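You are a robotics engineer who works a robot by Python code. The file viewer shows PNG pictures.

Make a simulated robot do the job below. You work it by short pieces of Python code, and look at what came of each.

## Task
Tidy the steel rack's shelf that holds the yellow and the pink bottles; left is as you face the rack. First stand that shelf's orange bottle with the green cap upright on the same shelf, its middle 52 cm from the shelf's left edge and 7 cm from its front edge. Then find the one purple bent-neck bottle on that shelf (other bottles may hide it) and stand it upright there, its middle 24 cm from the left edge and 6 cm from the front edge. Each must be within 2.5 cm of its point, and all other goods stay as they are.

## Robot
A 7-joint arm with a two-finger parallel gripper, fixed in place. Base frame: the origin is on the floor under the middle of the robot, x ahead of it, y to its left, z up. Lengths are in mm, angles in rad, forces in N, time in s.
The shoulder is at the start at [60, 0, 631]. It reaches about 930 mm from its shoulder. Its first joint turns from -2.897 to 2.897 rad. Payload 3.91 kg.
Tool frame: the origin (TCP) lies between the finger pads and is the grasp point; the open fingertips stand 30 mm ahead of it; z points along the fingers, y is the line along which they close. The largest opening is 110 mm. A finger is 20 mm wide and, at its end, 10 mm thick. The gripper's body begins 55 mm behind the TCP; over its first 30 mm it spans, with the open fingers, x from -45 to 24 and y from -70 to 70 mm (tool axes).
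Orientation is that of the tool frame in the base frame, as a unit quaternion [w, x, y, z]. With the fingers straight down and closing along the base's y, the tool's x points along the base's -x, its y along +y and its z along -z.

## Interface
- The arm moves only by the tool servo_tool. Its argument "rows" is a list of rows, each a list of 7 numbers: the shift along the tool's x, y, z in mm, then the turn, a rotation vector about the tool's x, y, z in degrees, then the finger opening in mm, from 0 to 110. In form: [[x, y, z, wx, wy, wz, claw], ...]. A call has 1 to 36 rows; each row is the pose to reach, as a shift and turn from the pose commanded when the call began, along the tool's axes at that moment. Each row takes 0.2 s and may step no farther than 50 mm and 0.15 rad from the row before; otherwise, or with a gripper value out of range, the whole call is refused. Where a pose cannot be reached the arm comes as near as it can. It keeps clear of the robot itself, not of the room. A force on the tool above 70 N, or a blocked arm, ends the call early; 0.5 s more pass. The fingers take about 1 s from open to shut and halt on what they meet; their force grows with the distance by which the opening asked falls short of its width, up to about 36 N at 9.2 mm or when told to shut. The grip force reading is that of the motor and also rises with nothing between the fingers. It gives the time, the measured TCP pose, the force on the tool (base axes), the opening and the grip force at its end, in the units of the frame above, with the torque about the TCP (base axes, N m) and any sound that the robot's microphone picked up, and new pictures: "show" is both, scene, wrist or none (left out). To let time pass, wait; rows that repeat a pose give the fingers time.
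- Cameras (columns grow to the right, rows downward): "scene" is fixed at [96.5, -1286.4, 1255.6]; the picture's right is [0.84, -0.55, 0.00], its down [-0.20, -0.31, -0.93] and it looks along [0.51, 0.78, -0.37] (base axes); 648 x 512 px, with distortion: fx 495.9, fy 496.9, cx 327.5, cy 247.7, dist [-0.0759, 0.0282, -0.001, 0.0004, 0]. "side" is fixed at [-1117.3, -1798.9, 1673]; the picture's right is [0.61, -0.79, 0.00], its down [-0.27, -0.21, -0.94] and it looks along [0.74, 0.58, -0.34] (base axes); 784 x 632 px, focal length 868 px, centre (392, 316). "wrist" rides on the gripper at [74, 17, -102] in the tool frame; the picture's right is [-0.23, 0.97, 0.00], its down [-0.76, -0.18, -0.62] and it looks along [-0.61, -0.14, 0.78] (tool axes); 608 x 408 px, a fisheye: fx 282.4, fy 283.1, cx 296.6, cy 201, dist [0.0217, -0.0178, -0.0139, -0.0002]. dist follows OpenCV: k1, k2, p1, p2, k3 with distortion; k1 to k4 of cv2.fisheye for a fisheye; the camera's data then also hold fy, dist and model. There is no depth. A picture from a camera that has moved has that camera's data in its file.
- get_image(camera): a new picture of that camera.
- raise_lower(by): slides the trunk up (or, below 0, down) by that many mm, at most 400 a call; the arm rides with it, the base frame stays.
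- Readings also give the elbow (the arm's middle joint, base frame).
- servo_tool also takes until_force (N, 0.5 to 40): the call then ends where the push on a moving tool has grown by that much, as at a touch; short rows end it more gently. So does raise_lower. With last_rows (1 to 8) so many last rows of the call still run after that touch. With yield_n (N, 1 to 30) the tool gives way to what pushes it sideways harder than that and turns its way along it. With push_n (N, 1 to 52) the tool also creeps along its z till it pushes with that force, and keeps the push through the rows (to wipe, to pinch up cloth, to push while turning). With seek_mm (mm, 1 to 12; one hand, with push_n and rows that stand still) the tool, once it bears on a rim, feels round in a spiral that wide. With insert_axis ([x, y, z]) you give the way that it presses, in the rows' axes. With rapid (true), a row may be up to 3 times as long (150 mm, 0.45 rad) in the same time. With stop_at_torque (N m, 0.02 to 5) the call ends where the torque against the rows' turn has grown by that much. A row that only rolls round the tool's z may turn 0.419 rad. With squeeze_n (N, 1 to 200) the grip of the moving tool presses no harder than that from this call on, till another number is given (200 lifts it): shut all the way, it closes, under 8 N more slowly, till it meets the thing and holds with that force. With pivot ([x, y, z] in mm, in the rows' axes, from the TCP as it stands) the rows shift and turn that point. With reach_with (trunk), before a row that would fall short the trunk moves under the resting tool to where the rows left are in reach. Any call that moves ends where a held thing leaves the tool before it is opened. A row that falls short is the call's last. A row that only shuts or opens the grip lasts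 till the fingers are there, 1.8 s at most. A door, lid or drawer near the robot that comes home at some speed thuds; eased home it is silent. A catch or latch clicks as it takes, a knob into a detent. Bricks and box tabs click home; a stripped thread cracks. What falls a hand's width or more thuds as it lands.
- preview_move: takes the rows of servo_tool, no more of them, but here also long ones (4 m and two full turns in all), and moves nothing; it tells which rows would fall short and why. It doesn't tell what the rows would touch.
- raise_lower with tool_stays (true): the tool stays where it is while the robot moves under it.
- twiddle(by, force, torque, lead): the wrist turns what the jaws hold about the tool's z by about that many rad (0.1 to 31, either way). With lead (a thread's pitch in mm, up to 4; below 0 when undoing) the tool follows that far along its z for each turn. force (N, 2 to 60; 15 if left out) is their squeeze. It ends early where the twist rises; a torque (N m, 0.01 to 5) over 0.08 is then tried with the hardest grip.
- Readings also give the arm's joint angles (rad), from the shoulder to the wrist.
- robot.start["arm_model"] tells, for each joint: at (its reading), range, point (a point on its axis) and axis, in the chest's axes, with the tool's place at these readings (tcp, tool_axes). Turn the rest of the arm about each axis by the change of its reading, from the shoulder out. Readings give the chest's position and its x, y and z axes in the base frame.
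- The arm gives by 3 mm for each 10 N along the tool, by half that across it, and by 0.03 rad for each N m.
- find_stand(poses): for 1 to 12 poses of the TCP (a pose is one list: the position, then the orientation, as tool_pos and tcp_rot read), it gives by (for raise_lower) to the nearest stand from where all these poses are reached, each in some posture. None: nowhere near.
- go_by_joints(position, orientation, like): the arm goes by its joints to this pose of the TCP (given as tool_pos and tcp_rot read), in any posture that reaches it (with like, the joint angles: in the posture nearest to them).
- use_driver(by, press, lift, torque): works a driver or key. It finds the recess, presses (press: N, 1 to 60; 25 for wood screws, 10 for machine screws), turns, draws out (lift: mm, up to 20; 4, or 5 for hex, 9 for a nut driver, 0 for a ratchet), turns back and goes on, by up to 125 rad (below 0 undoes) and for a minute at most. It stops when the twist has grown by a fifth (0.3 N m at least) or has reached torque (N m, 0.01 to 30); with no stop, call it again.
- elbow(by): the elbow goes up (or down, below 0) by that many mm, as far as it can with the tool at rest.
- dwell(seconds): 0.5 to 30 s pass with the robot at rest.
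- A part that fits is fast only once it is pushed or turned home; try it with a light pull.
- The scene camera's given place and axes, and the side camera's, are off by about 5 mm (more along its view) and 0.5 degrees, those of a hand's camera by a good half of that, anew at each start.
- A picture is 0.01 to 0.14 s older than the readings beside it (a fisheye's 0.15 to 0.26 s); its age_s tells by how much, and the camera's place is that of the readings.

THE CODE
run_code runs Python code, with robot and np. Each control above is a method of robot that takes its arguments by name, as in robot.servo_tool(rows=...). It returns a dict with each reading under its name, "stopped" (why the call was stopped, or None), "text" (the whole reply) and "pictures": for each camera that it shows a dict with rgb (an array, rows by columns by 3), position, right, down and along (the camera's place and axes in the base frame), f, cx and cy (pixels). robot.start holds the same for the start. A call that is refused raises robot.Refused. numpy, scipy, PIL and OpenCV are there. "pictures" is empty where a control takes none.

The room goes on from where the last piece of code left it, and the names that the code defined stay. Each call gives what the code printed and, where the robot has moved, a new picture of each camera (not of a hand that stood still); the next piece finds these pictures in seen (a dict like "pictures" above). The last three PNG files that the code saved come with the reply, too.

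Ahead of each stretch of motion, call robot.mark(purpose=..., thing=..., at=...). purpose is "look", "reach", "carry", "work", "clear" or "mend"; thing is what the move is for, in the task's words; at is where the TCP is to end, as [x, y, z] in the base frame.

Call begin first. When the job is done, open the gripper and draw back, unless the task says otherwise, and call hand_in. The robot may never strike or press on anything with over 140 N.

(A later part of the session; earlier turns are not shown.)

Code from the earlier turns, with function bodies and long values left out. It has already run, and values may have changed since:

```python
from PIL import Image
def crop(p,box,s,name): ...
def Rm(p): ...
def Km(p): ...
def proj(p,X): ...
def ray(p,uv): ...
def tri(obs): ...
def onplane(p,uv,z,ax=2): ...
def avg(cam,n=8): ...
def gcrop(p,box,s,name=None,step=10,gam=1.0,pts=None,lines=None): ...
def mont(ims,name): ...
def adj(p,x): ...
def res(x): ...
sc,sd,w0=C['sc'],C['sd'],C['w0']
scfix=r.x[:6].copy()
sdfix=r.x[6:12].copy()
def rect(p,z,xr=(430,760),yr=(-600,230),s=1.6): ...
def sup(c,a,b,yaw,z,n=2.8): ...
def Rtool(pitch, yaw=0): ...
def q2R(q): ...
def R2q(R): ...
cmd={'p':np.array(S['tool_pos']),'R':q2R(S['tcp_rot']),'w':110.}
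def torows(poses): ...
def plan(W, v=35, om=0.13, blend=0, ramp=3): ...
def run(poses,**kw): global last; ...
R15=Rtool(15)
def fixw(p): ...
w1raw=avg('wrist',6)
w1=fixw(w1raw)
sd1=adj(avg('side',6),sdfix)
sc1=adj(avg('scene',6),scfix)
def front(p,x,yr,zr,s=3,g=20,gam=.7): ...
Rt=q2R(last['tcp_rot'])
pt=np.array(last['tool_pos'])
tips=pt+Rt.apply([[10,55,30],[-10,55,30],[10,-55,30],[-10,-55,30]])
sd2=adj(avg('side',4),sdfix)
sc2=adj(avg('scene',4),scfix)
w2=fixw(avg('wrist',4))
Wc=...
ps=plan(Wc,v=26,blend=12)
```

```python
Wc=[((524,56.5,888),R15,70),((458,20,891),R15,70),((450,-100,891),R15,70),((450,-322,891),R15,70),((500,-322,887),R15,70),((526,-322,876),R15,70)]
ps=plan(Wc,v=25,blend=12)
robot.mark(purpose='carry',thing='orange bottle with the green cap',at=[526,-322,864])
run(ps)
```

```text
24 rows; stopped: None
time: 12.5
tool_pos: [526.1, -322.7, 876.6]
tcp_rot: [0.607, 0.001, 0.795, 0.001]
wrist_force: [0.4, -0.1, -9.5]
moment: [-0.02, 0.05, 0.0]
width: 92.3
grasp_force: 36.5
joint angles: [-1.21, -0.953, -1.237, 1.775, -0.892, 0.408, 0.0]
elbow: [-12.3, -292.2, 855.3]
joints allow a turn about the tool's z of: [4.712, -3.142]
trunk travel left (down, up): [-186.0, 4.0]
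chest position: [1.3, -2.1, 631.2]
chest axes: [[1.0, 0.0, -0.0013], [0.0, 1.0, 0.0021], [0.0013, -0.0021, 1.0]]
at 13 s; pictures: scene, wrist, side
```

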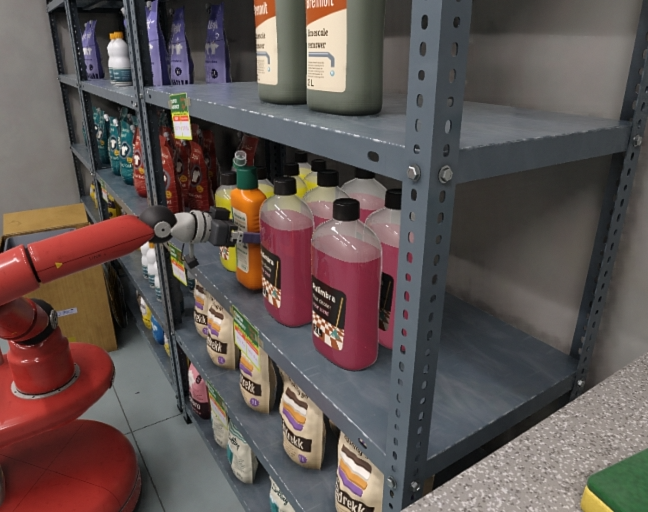

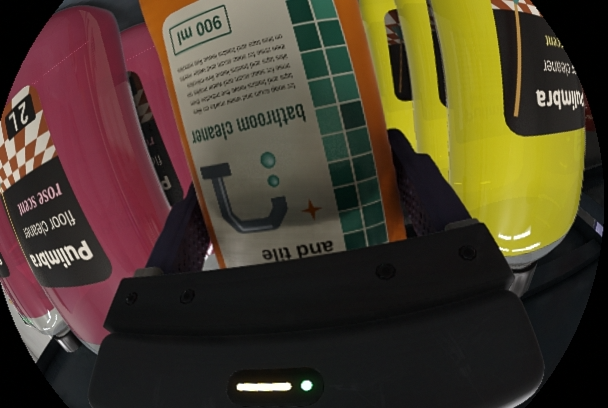

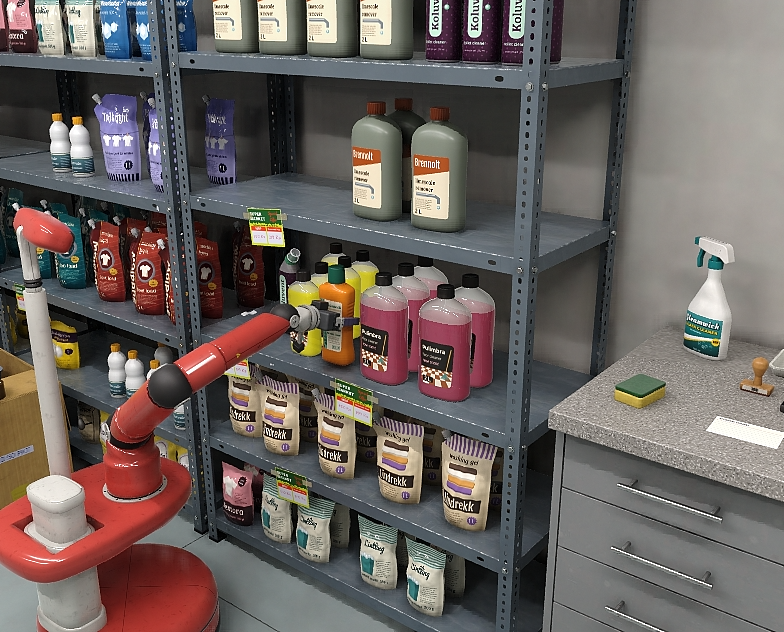

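```python
sd3=adj(avg('side',4),sdfix);sc3=adj(avg('scene',4),scfix)
def cyl(c,r,z0,z1): return [sup(c,r,r,0,z,2) for z in(z0,z1)]
def obot(c,dz=0): return cyl(c,21.5,970+dz,1006+dz)+[sup(c,48,29,0,748+dz,3.2),sup(c,51,30,0,940+dz,3.2)]
print('before',tri([(sc1,(186.8,153)),(sd1,(236.3,253.3))]))
L=obot((525,-323),11);L0=obot((523.5,55))
mont([gcrop(sc3,(215,155,275,300),6,gam=.7,lines=L),gcrop(sd3,(305,245,370,380),6,gam=.7,lines=L),gcrop(sc1,(160,135,220,250),6,gam=.7,lines=L0),gcrop(sd1,(207,235,267,350),6,gam=.7,lines=L0)],'a.png')
```

```text
before (array([525.73,  59.24, 987.87]), array([ 0.07, -0.39, -0.04,  0.42]))
at 13 s; pictures: a.png
```

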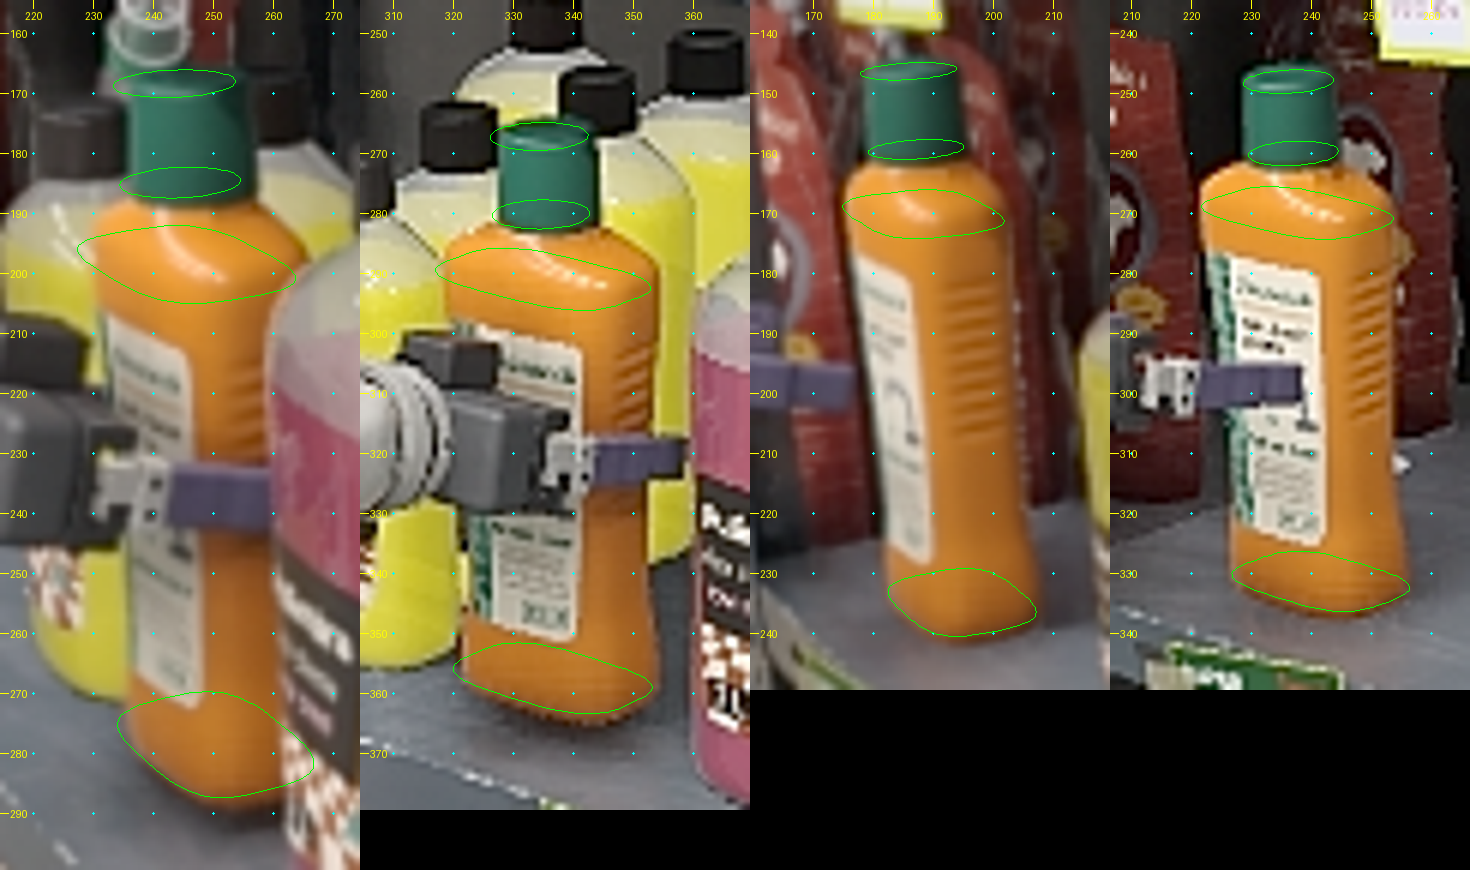

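```python
robot.mark(purpose='carry',thing='orange bottle with the green cap',at=[522,-322,864])
ps=[((524,-322,872.5),R15,70),((522.3,-322,869),R15,70)]+[((522,-322,z),R15,70) for z in(866.5,864.5,863,861.5,860)]
run(ps,until_force=6)
```

```text
7 rows; stopped: stopped in row 7: the force on the tool changed by as much as was asked; the commanded pose now lies on the row's line, as far along as the tool got
time: 14.4
tool_pos: [519.7, -321.9, 865.2]
tcp_rot: [0.608, -0.001, 0.794, 0.001]
wrist_force: [1.1, 1.4, -4.6]
moment: [-0.09, -0.02, 0.0]
width: 92.3
grasp_force: 36.0
joint angles: [-1.189, -0.962, -1.246, 1.81, -0.899, 0.382, -0.002]
elbow: [-18.5, -291.4, 854.7]
joints allow a turn about the tool's z of: [4.712, -3.316]
trunk travel left (down, up): [-187.0, 3.0]
chest position: [1.0, -1.9, 631.2]
chest axes: [[1.0, 0.0, -0.0008], [0.0, 1.0, 0.0017], [0.0008, -0.0017, 1.0]]
stopped in row 7: the force on the tool changed by as much as was asked; the commanded pose now lies on the row's line, as far along as the tool got
at 14 s; pictures: scene, wrist, side
```

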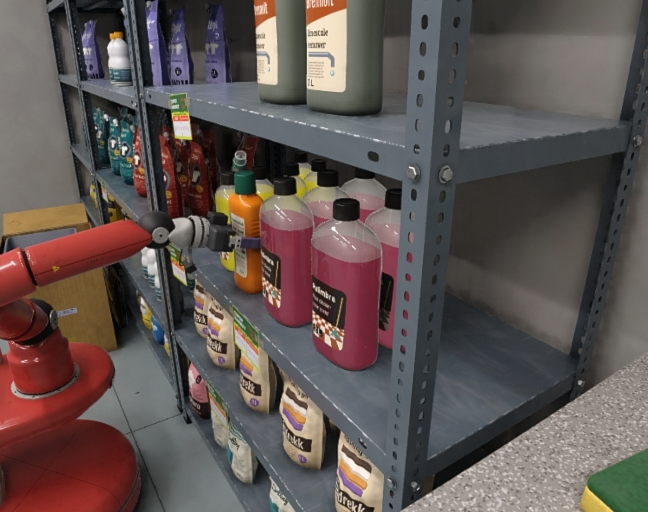

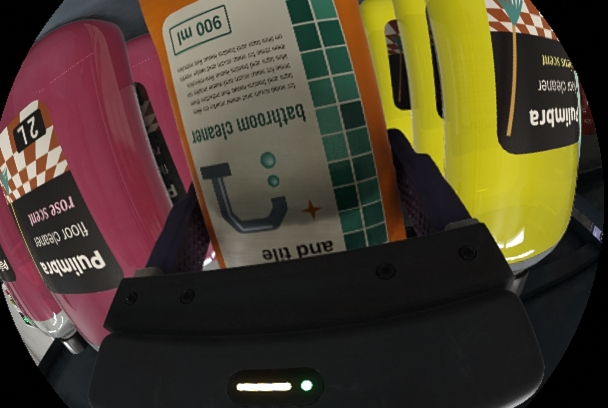

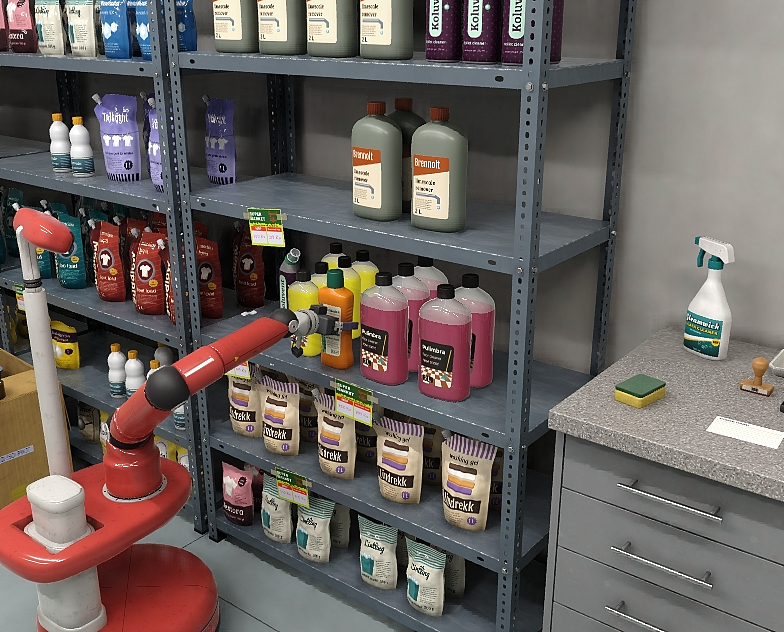

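```python
cmd.update(p=np.array([522,-322,862.5]),R=R15)
def pbot(c,yaw,a=39,b=24,dz=0,n=3): return [sup(c,a,b,yaw,z+dz,n) for z in(746,800,865,930)]
L=pbot((632,-51),-10)
mont([gcrop(w0,(360,190,440,260),8,gam=.6,lines=L),gcrop(w1,(135,5,265,255),4,gam=.6,step=20,lines=L)],'a.png')
mont([gcrop(w2,(85,20,205,255),4,gam=.5,step=20,lines=L),gcrop(sd1,(265,240,320,345),9,gam=.6,lines=L),gcrop(sc1,(215,140,265,200),9,gam=.6,lines=L)],'b.png')
```

```text
at 14 s; pictures: a.png, b.png
```

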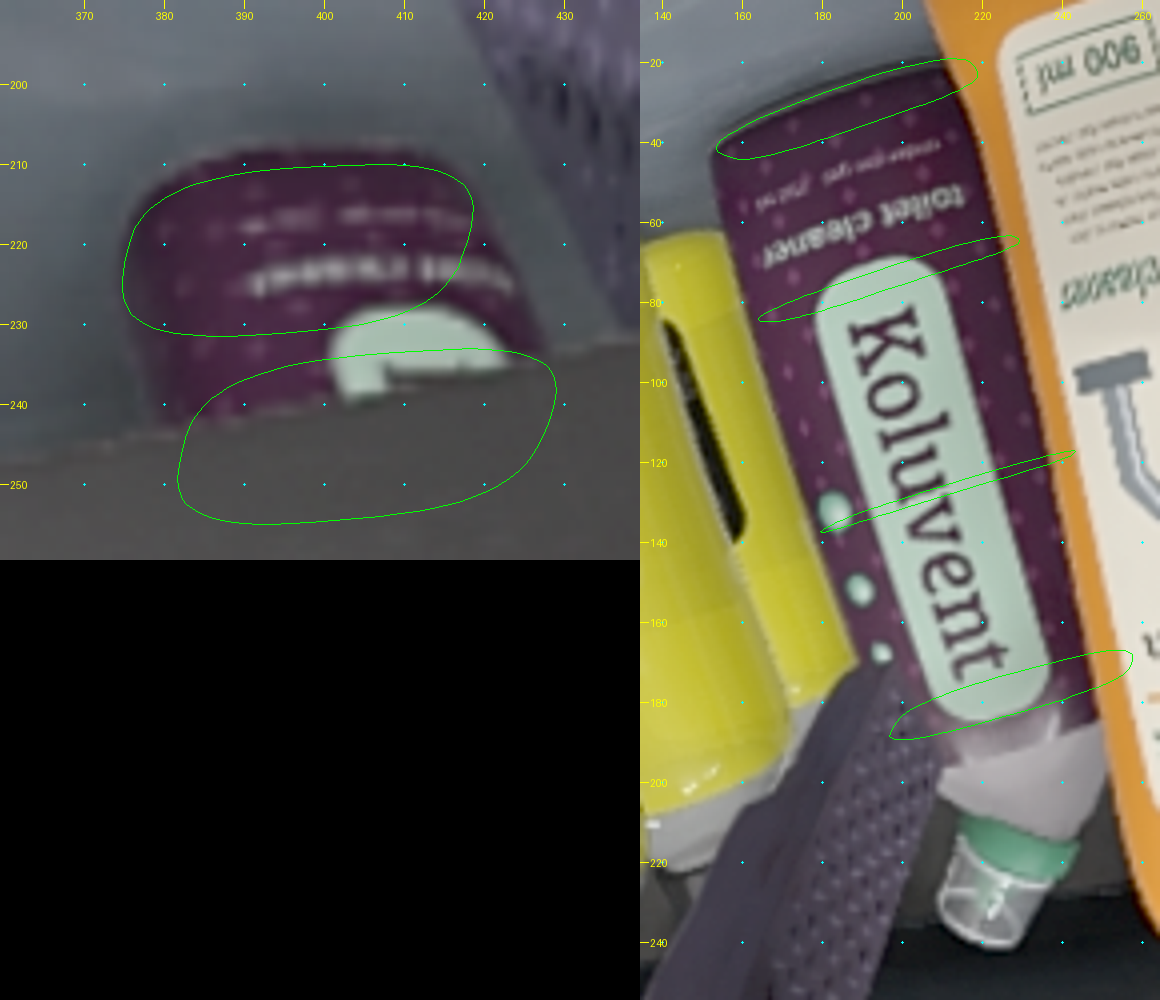

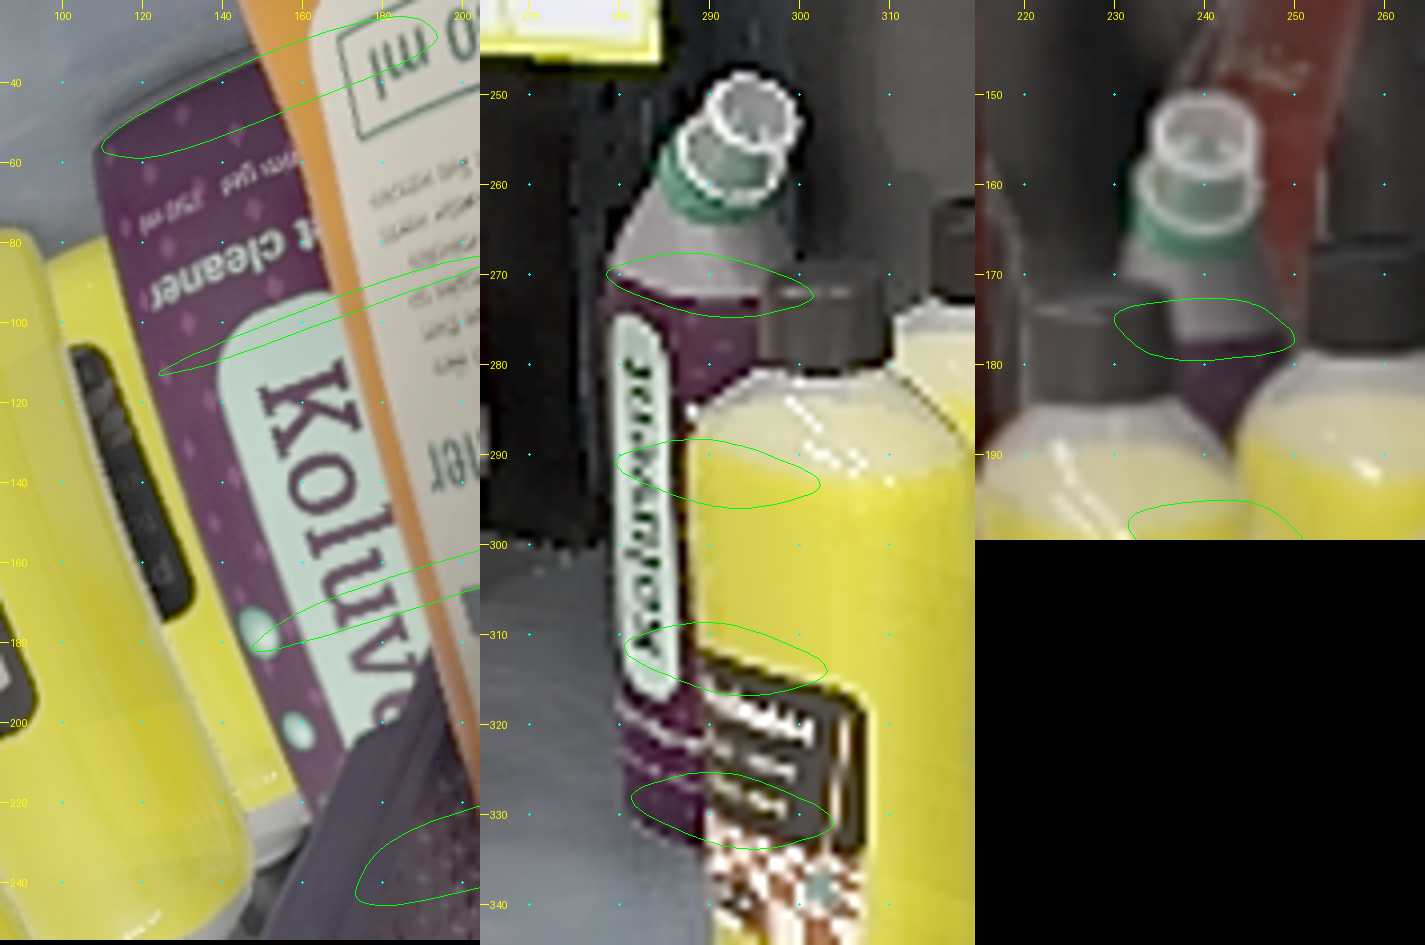

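```python
Rp=Rtool(15,-13)
ps=[(cmd['p'].copy(),R15,110)]
cmd['w']=110
ps+=plan([((442,-322,880),R15,110)],v=25,ramp=2)
robot.mark(purpose='clear',thing='orange bottle with the green cap',at=[442,-322,880])
run(ps)
if not last['stopped']:
    ps=plan([((444,-120,892),Rtool(15,-6),110),((460,-16,898),Rp,110),((538,-29.6,884),Rp,110)],v=36,blend=16,ramp=2.5)
    pv=robot.preview_move(rows=torows(ps))['text'];print(pv)
    if pv.startswith('every row'):
        robot.mark(purpose='reach',thing='purple bent-neck bottle',at=[538,-29.6,884])
        run(ps)
```

```text
6 rows; stopped: None
time: 17.4
tool_pos: [441.4, -322.8, 882.2]
tcp_rot: [0.608, 0.001, 0.794, 0.001]
wrist_force: [-0.1, 0.4, 0.5]
moment: [0.04, 0.03, -0.02]
width: 110.0
grasp_force: 0.1
joint angles: [-0.986, -1.049, -1.068, 1.908, -0.831, 0.496, -0.065]
elbow: [-85.8, -281.1, 832.1]
joints allow a turn about the tool's z of: [4.712, -3.142]
trunk travel left (down, up): [-186.0, 4.0]
chest position: [0.2, -1.5, 630.7]
chest axes: [[1.0, 0.0, 0.0003], [0.0, 1.0, 0.0015], [-0.0003, -0.0015, 1.0]]
every row is in reach
13 rows; stopped: None
time: 21.6
tool_pos: [537.8, -30.1, 885.5]
tcp_rot: [0.605, 0.089, 0.788, -0.068]
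wrist_force: [0.3, -0.5, -0.7]
moment: [-0.02, 0.01, 0.0]
width: 110.0
grasp_force: 0.0
joint angles: [-0.353, -0.264, -0.246, 2.121, -1.677, 0.344, 1.712]
elbow: [6.5, -30.7, 1002.6]
joints allow a turn about the tool's z of: [1.222, -4.712]
trunk travel left (down, up): [-186.0, 4.0]
chest position: [0.6, 0.0, 630.6]
chest axes: [[1.0, 0.0, -0.0006], [0.0, 1.0, -0.0009], [0.0006, 0.0009, 1.0]]
at 22 s; pictures: scene, wrist, side
```

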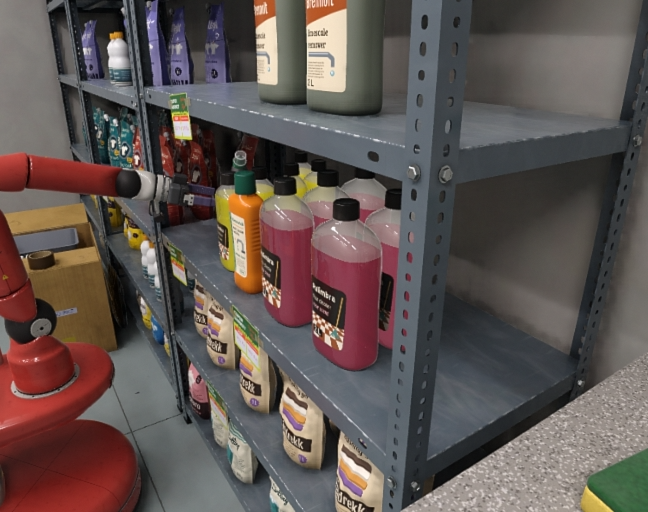

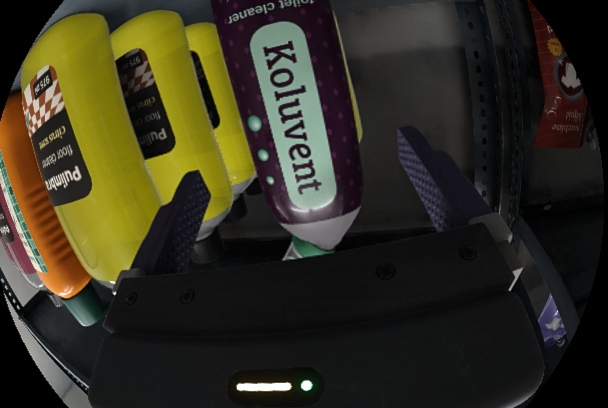

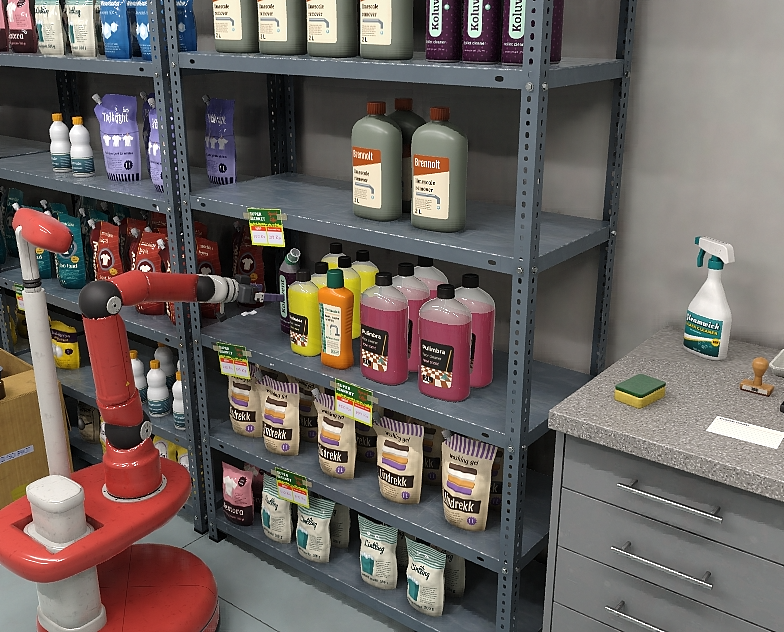

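```python
w4=fixw(avg('wrist',4));sd4=adj(avg('side',4),sdfix);sc4=adj(avg('scene',4),scfix)
L=pbot((631,-51),-13,41,27)
gcrop(w4,(150,0,430,270),4,'a.png',step=20,gam=.6,lines=L)
L=obot((525,-323))
mont([gcrop(sc4,(215,155,275,300),6,gam=.7,lines=L),gcrop(sd4,(305,245,370,380),6,gam=.7,lines=L),gcrop(sd4,(200,255,310,345),6,gam=.7)],'b.png')
print(tri([(w1,(183.3,132.3)),(w2,(149,177.7)),(w4,(254,123.5))]))
print(tri([(w1,(189.5,151.8)),(w2,(159,202)),(w4,(263.5,154.5))]))
```

```text
(array([602.17, -73.51, 859.79]), array([-0.15,  0.05,  0.14,  0.16, -0.01, -0.17]))
(array([601.57, -72.62, 882.46]), array([ 0.26, -0.25,  0.13,  0.14, -0.26,  0.02]))
at 22 s; pictures: a.png, b.png
```

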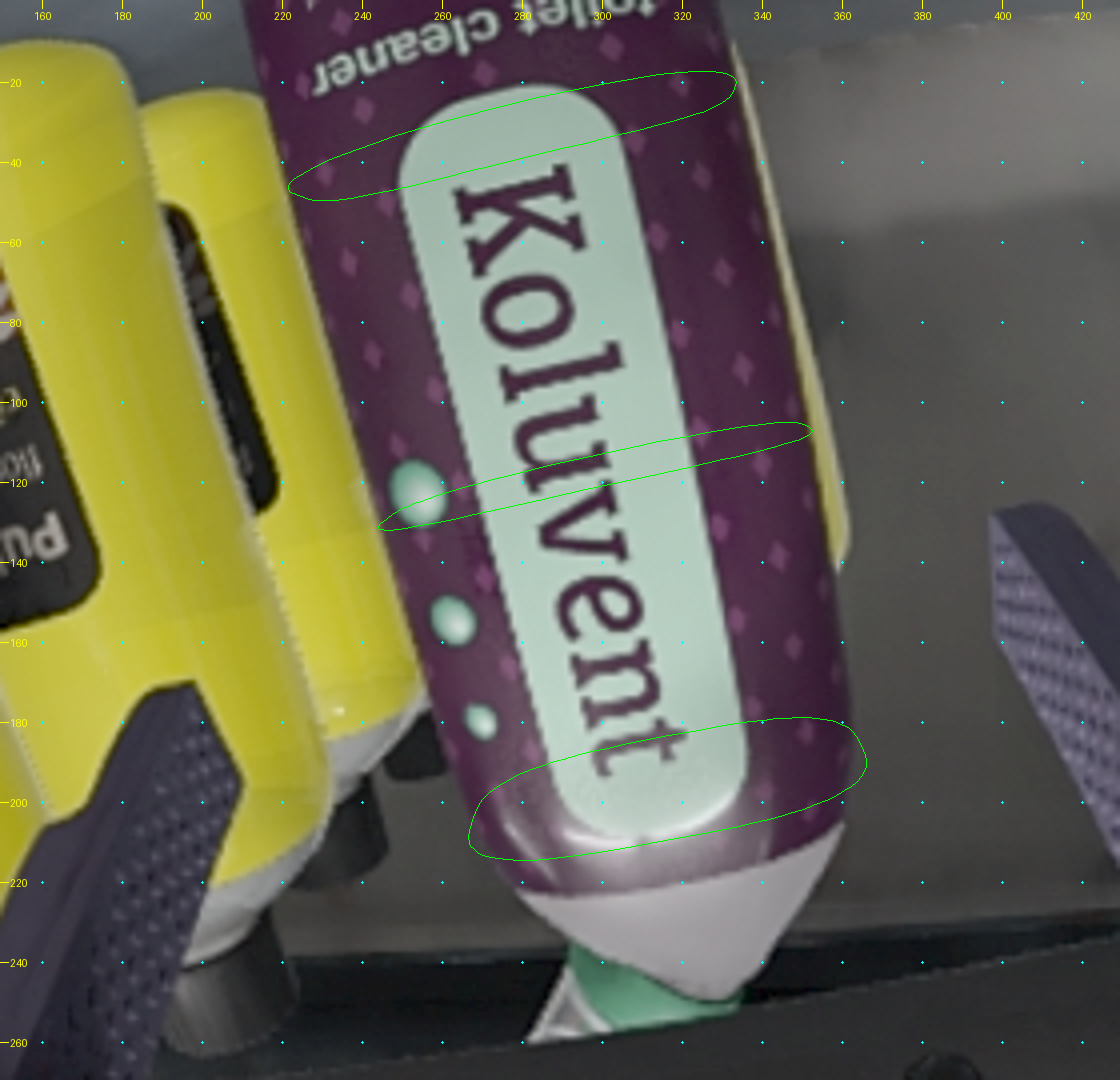

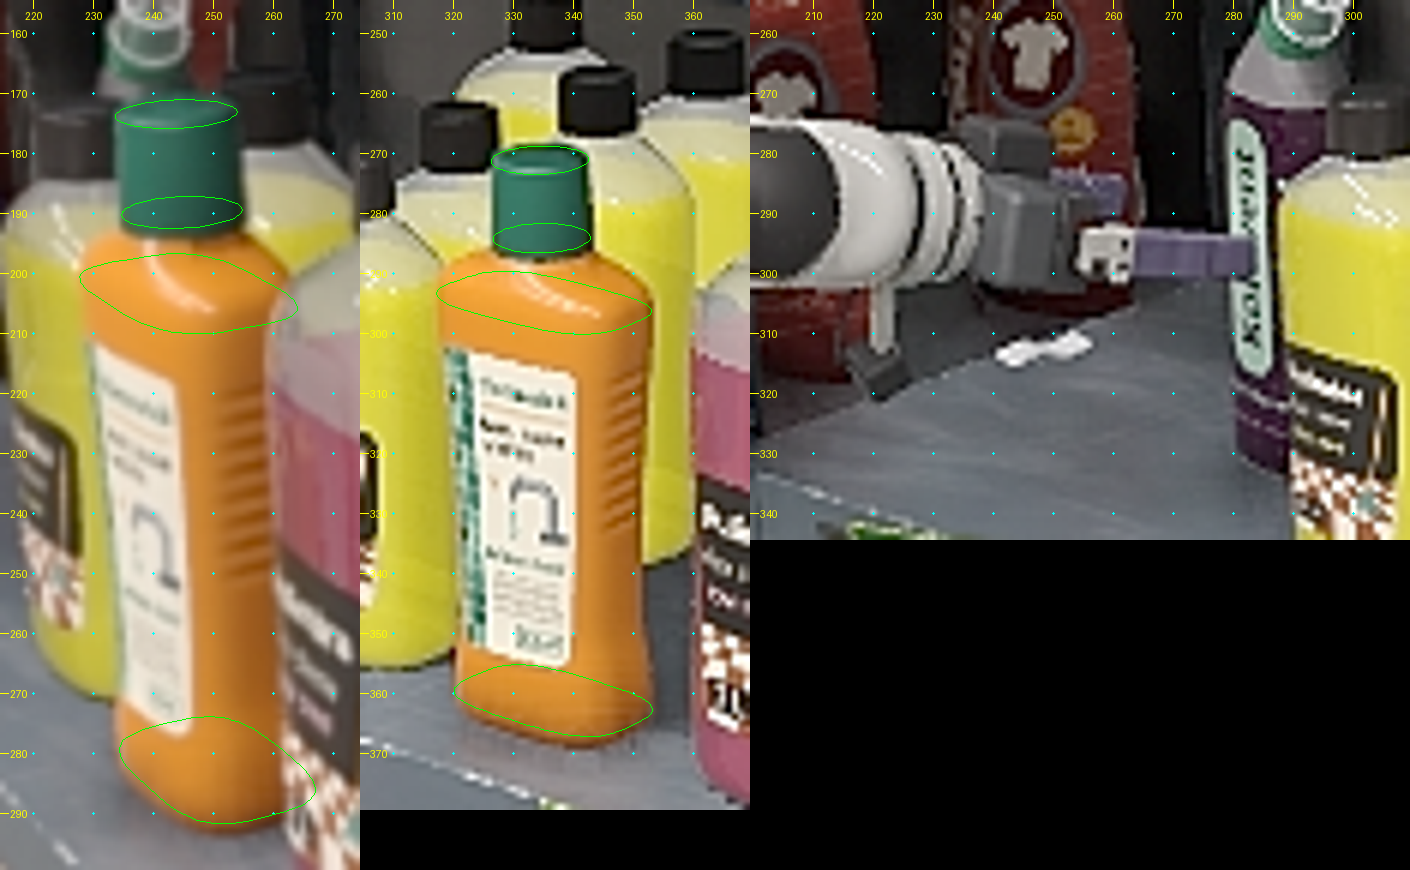

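```python
robot.mark(purpose='reach',thing='purple bent-neck bottle',at=[630,-50,860])
ps=plan([((570,-36.7,875.7),Rp,102),((630,-50,860),Rp,102)],v=22,ramp=2)
ps=[(p,R,102) for p,R,w in ps]
run(ps)
if not last['stopped'] and np.linalg.norm(last['wrist_force'])<5:
    run([(ps[-1][0],Rp,60)])
```

```text
7 rows; stopped: None
time: 23.5
tool_pos: [628.7, -49.6, 861.6]
tcp_rot: [0.604, 0.089, 0.789, -0.068]
wrist_force: [-0.3, -0.1, 0.2]
moment: [0.01, 0.01, -0.01]
width: 101.9
grasp_force: 0.1
joint angles: [-0.333, 0.005, -0.354, 1.936, -2.049, 0.222, 2.117]
elbow: [102.1, -4.2, 1005.9]
joints allow a turn about the tool's z of: [0.873, -5.061]
trunk travel left (down, up): [-186.0, 4.0]
chest position: [1.1, 0.0, 630.6]
chest axes: [[1.0, 0.0, -0.0014], [0.0, 1.0, -0.001], [0.0014, 0.001, 1.0]]
1 rows; stopped: None
time: 24.0
tool_pos: [629.4, -49.3, 862.7]
tcp_rot: [0.604, 0.089, 0.789, -0.068]
wrist_force: [-0.2, -0.6, -0.3]
mean force: [-0.67, 0.21, -0.32]
moment: [0.04, 0.0, 0.03]
width: 77.6
grasp_force: 36.5
joint angles: [-0.333, 0.007, -0.354, 1.934, -2.042, 0.22, 2.108]
elbow: [99.9, 0.1, 1003.5]
joints allow a turn about the tool's z of: [0.873, -5.061]
trunk travel left (down, up): [-186.0, 4.0]
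chest position: [1.0, 0.0, 630.6]
chest axes: [[1.0, 0.0, -0.0013], [0.0, 1.0, -0.0009], [0.0013, 0.0009, 1.0]]
at 24 s; pictures: scene, wrist, side
```

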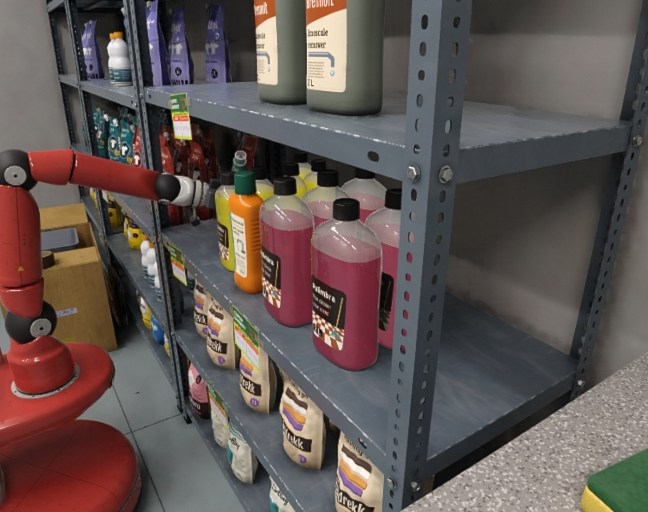

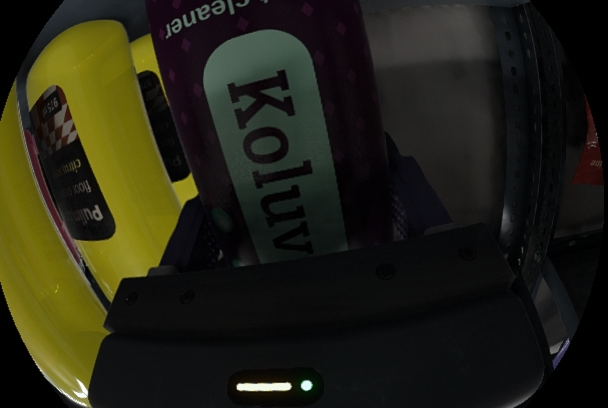

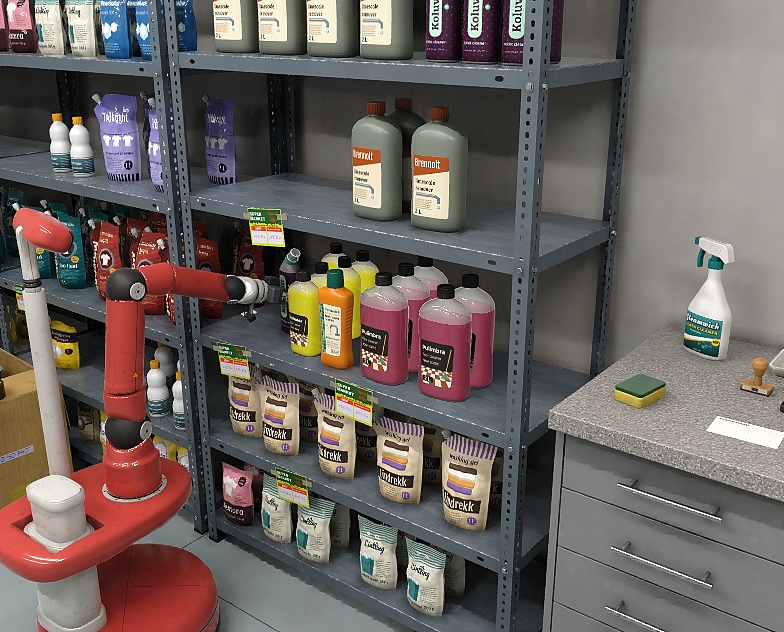

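```python
ps=plan([((628,-49.5,877),Rp,60),((540,-42,877),Rtool(15,-2),60),((514.5,-42,871),R15,60)],v=20,blend=7,ramp=2.5)
pv=robot.preview_move(rows=torows(ps+[((514.5,-42,858),R15,60),((400,-42,890),R15,110)]))['text'];print(pv)
if pv.startswith('every row'):
    robot.mark(purpose='carry',thing='purple bent-neck bottle',at=[514.5,-42,861])
    run(ps)
    sd5=adj(avg('side',4),sdfix);sc5=adj(avg('scene',4),scfix)
    L=pbot((515,-43),0,40,27,10)
    mont([gcrop(sc5,(170,130,240,270),6,gam=.6,lines=L),gcrop(sd5,(230,235,300,360),6,gam=.6,lines=L)],'a.png')
```

```text
every row is in reach
9 rows; stopped: None
time: 26.2
tool_pos: [513.6, -39.8, 873.8]
tcp_rot: [0.608, 0.003, 0.794, -0.001]
wrist_force: [0.1, -0.1, -7.8]
moment: [-0.01, 0.02, 0.02]
width: 77.6
grasp_force: 35.9
joint angles: [-0.466, -0.372, -0.461, 2.208, -2.135, 0.089, 1.991]
elbow: [-28.4, -63.0, 993.5]
joints allow a turn about the tool's z of: [1.571, -5.76]
trunk travel left (down, up): [-186.0, 4.0]
chest position: [0.8, -0.3, 630.6]
chest axes: [[1.0, 0.0, -0.0009], [0.0, 1.0, -0.0005], [0.0009, 0.0005, 1.0]]
at 26 s; pictures: scene, wrist, side, a.png
```

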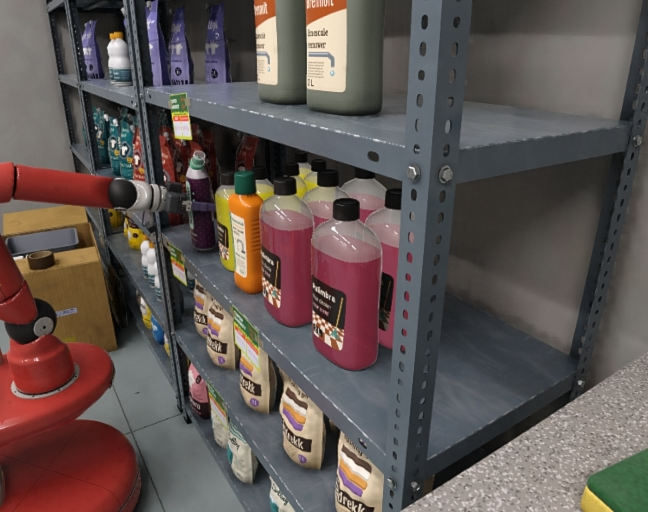

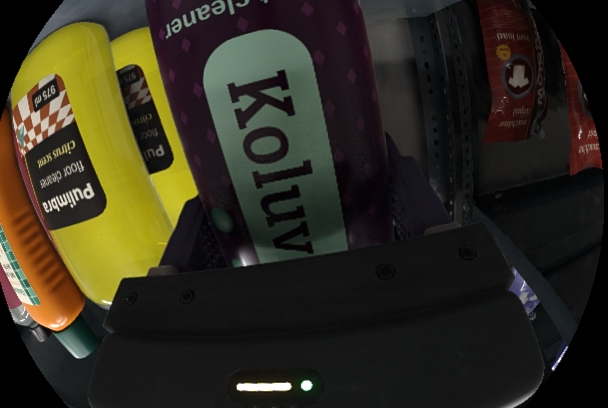

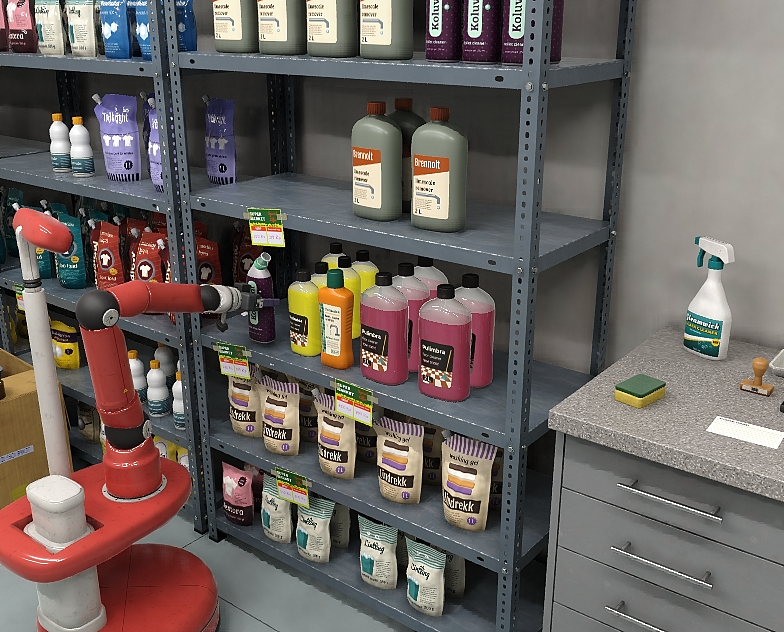

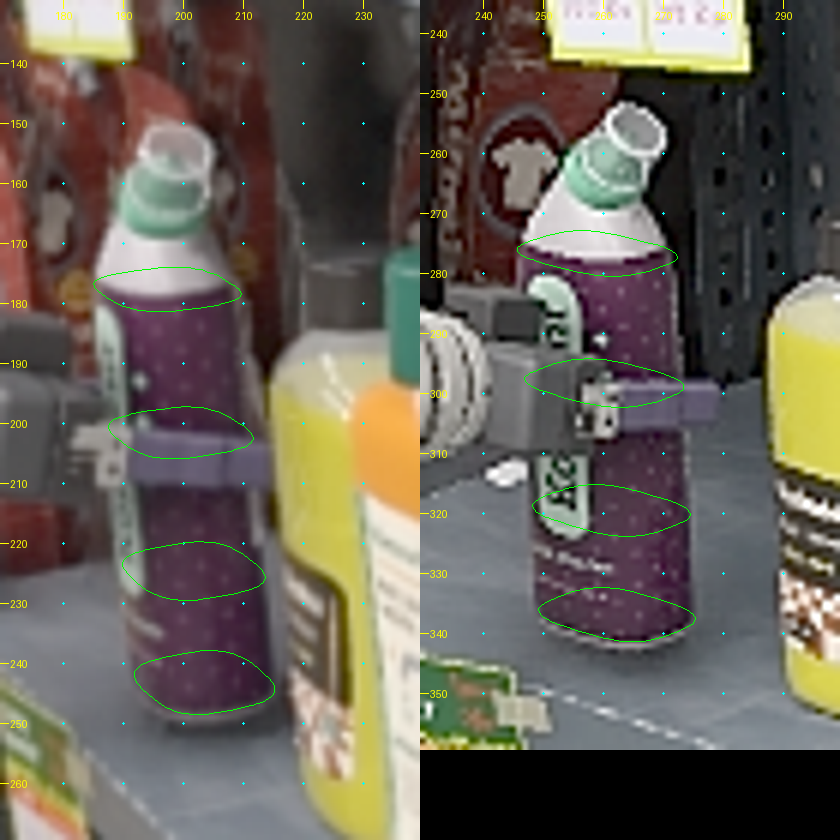

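```python
robot.mark(purpose='carry',thing='purple bent-neck bottle',at=[515,-42,861])
ps=[((515,-42.5,z),R15,60) for z in(867.5,864.5,862,860,858.5,857,855.5)]
run(ps,until_force=5.5)
```

```text
7 rows; stopped: stopped in row 6: the force on the tool changed by as much as was asked; the commanded pose now lies on the row's line, as far along as the tool got
time: 27.9
tool_pos: [514.6, -42.8, 862.1]
tcp_rot: [0.608, 0.002, 0.794, -0.001]
wrist_force: [0.0, 0.6, -6.3]
moment: [-0.04, 0.0, -0.04]
width: 77.6
grasp_force: 36.7
joint angles: [-0.579, -0.389, -0.553, 2.234, -2.187, 0.14, 2.014]
elbow: [-21.8, -77.5, 990.2]
joints allow a turn about the tool's z of: [1.571, -5.585]
trunk travel left (down, up): [-187.0, 3.0]
chest position: [0.8, -0.3, 630.5]
chest axes: [[1.0, 0.0, -0.0009], [0.0, 1.0, -0.0004], [0.0009, 0.0004, 1.0]]
stopped in row 6: the force on the tool changed by as much as was asked; the commanded pose now lies on the row's line, as far along as the tool got
at 28 s; pictures: scene, wrist, side
```

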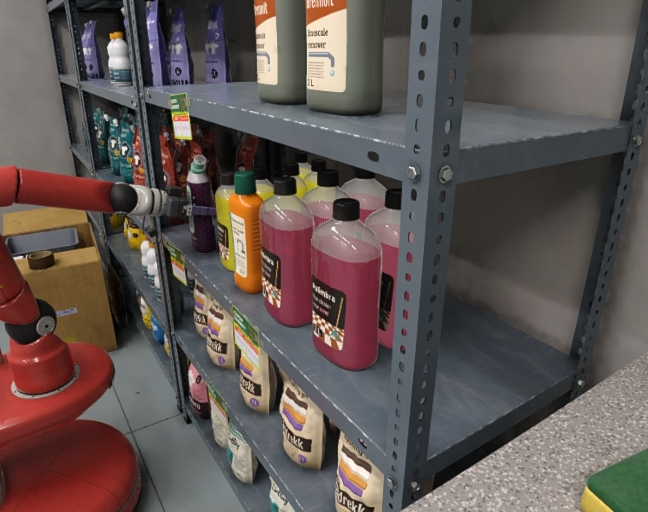

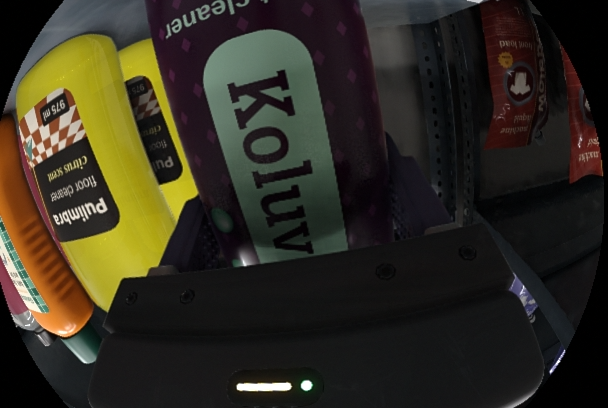

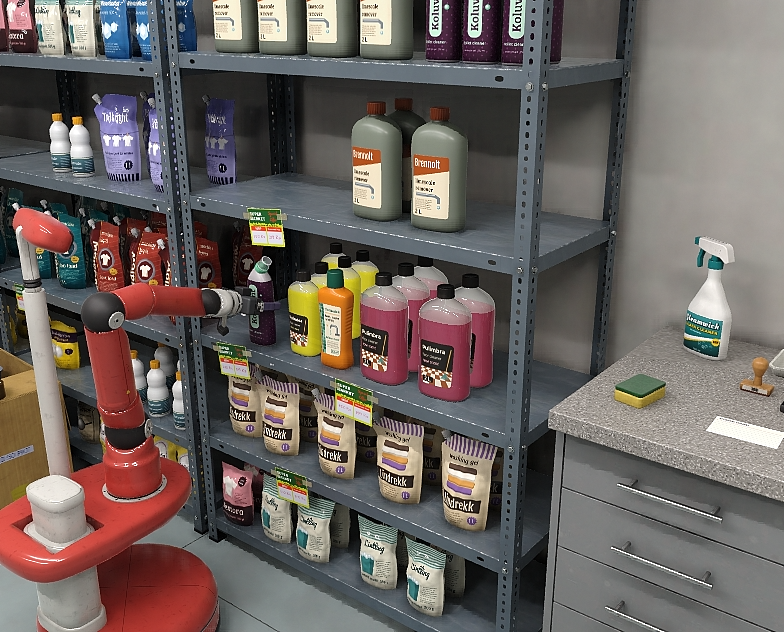

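```python
cmd.update(p=np.array([515,-42.5,859.5]),R=R15,w=110)
ps=[(cmd['p'].copy(),R15,110)]+plan([((455,-42.5,876),R15,110),((395,-42.5,905),R15,110)],v=26,blend=10,ramp=2)
pv=robot.preview_move(rows=torows(ps))['text'];print(pv)
if pv.startswith('every row'):
    robot.mark(purpose='clear',thing='purple bent-neck bottle',at=[395,-42.5,905])
    run(ps)
    sd6=adj(avg('side',6),sdfix);sc6=adj(avg('scene',6),scfix);w6=fixw(avg('wrist',4))
    L=pbot((515,-43),0,40,27)+obot((525,-323))
    mont([gcrop(sc6,(170,130,280,300),5,gam=.6,lines=L),gcrop(sd6,(230,235,370,385),5,gam=.6,lines=L)],'a.png')
    df=lambda a,b:Image.fromarray(np.clip(abs(a['rgb'].astype(int)-b['rgb'])*3,0,255).astype(np.uint8))
    mont([df(sc6,sc),df(sd6,sd)],'b.png')
    gcrop(w6,(0,0,608,408),2,'c.png',step=50,gam=.7,lines=L)
```

```text
every row is in reach
8 rows; stopped: None
time: 30.8
tool_pos: [394.4, -42.2, 907.3]
tcp_rot: [0.61, 0.001, 0.793, -0.001]
wrist_force: [-0.6, 0.4, 0.3]
moment: [-0.01, 0.02, 0.02]
width: 109.8
grasp_force: 0.1
joint angles: [0.293, -0.675, -0.009, 2.321, -2.159, -0.347, 2.105]
elbow: [-134.1, 57.4, 946.2]
joints allow a turn about the tool's z of: [0.698, -5.76]
trunk travel left (down, up): [-187.0, 3.0]
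chest position: [-0.8, 0.6, 631.2]
chest axes: [[1.0, 0.0, 0.0006], [0.0, 1.0, -0.0012], [-0.0006, 0.0012, 1.0]]
at 31 s; pictures: scene, wrist, side, a.png, b.png, c.png
```

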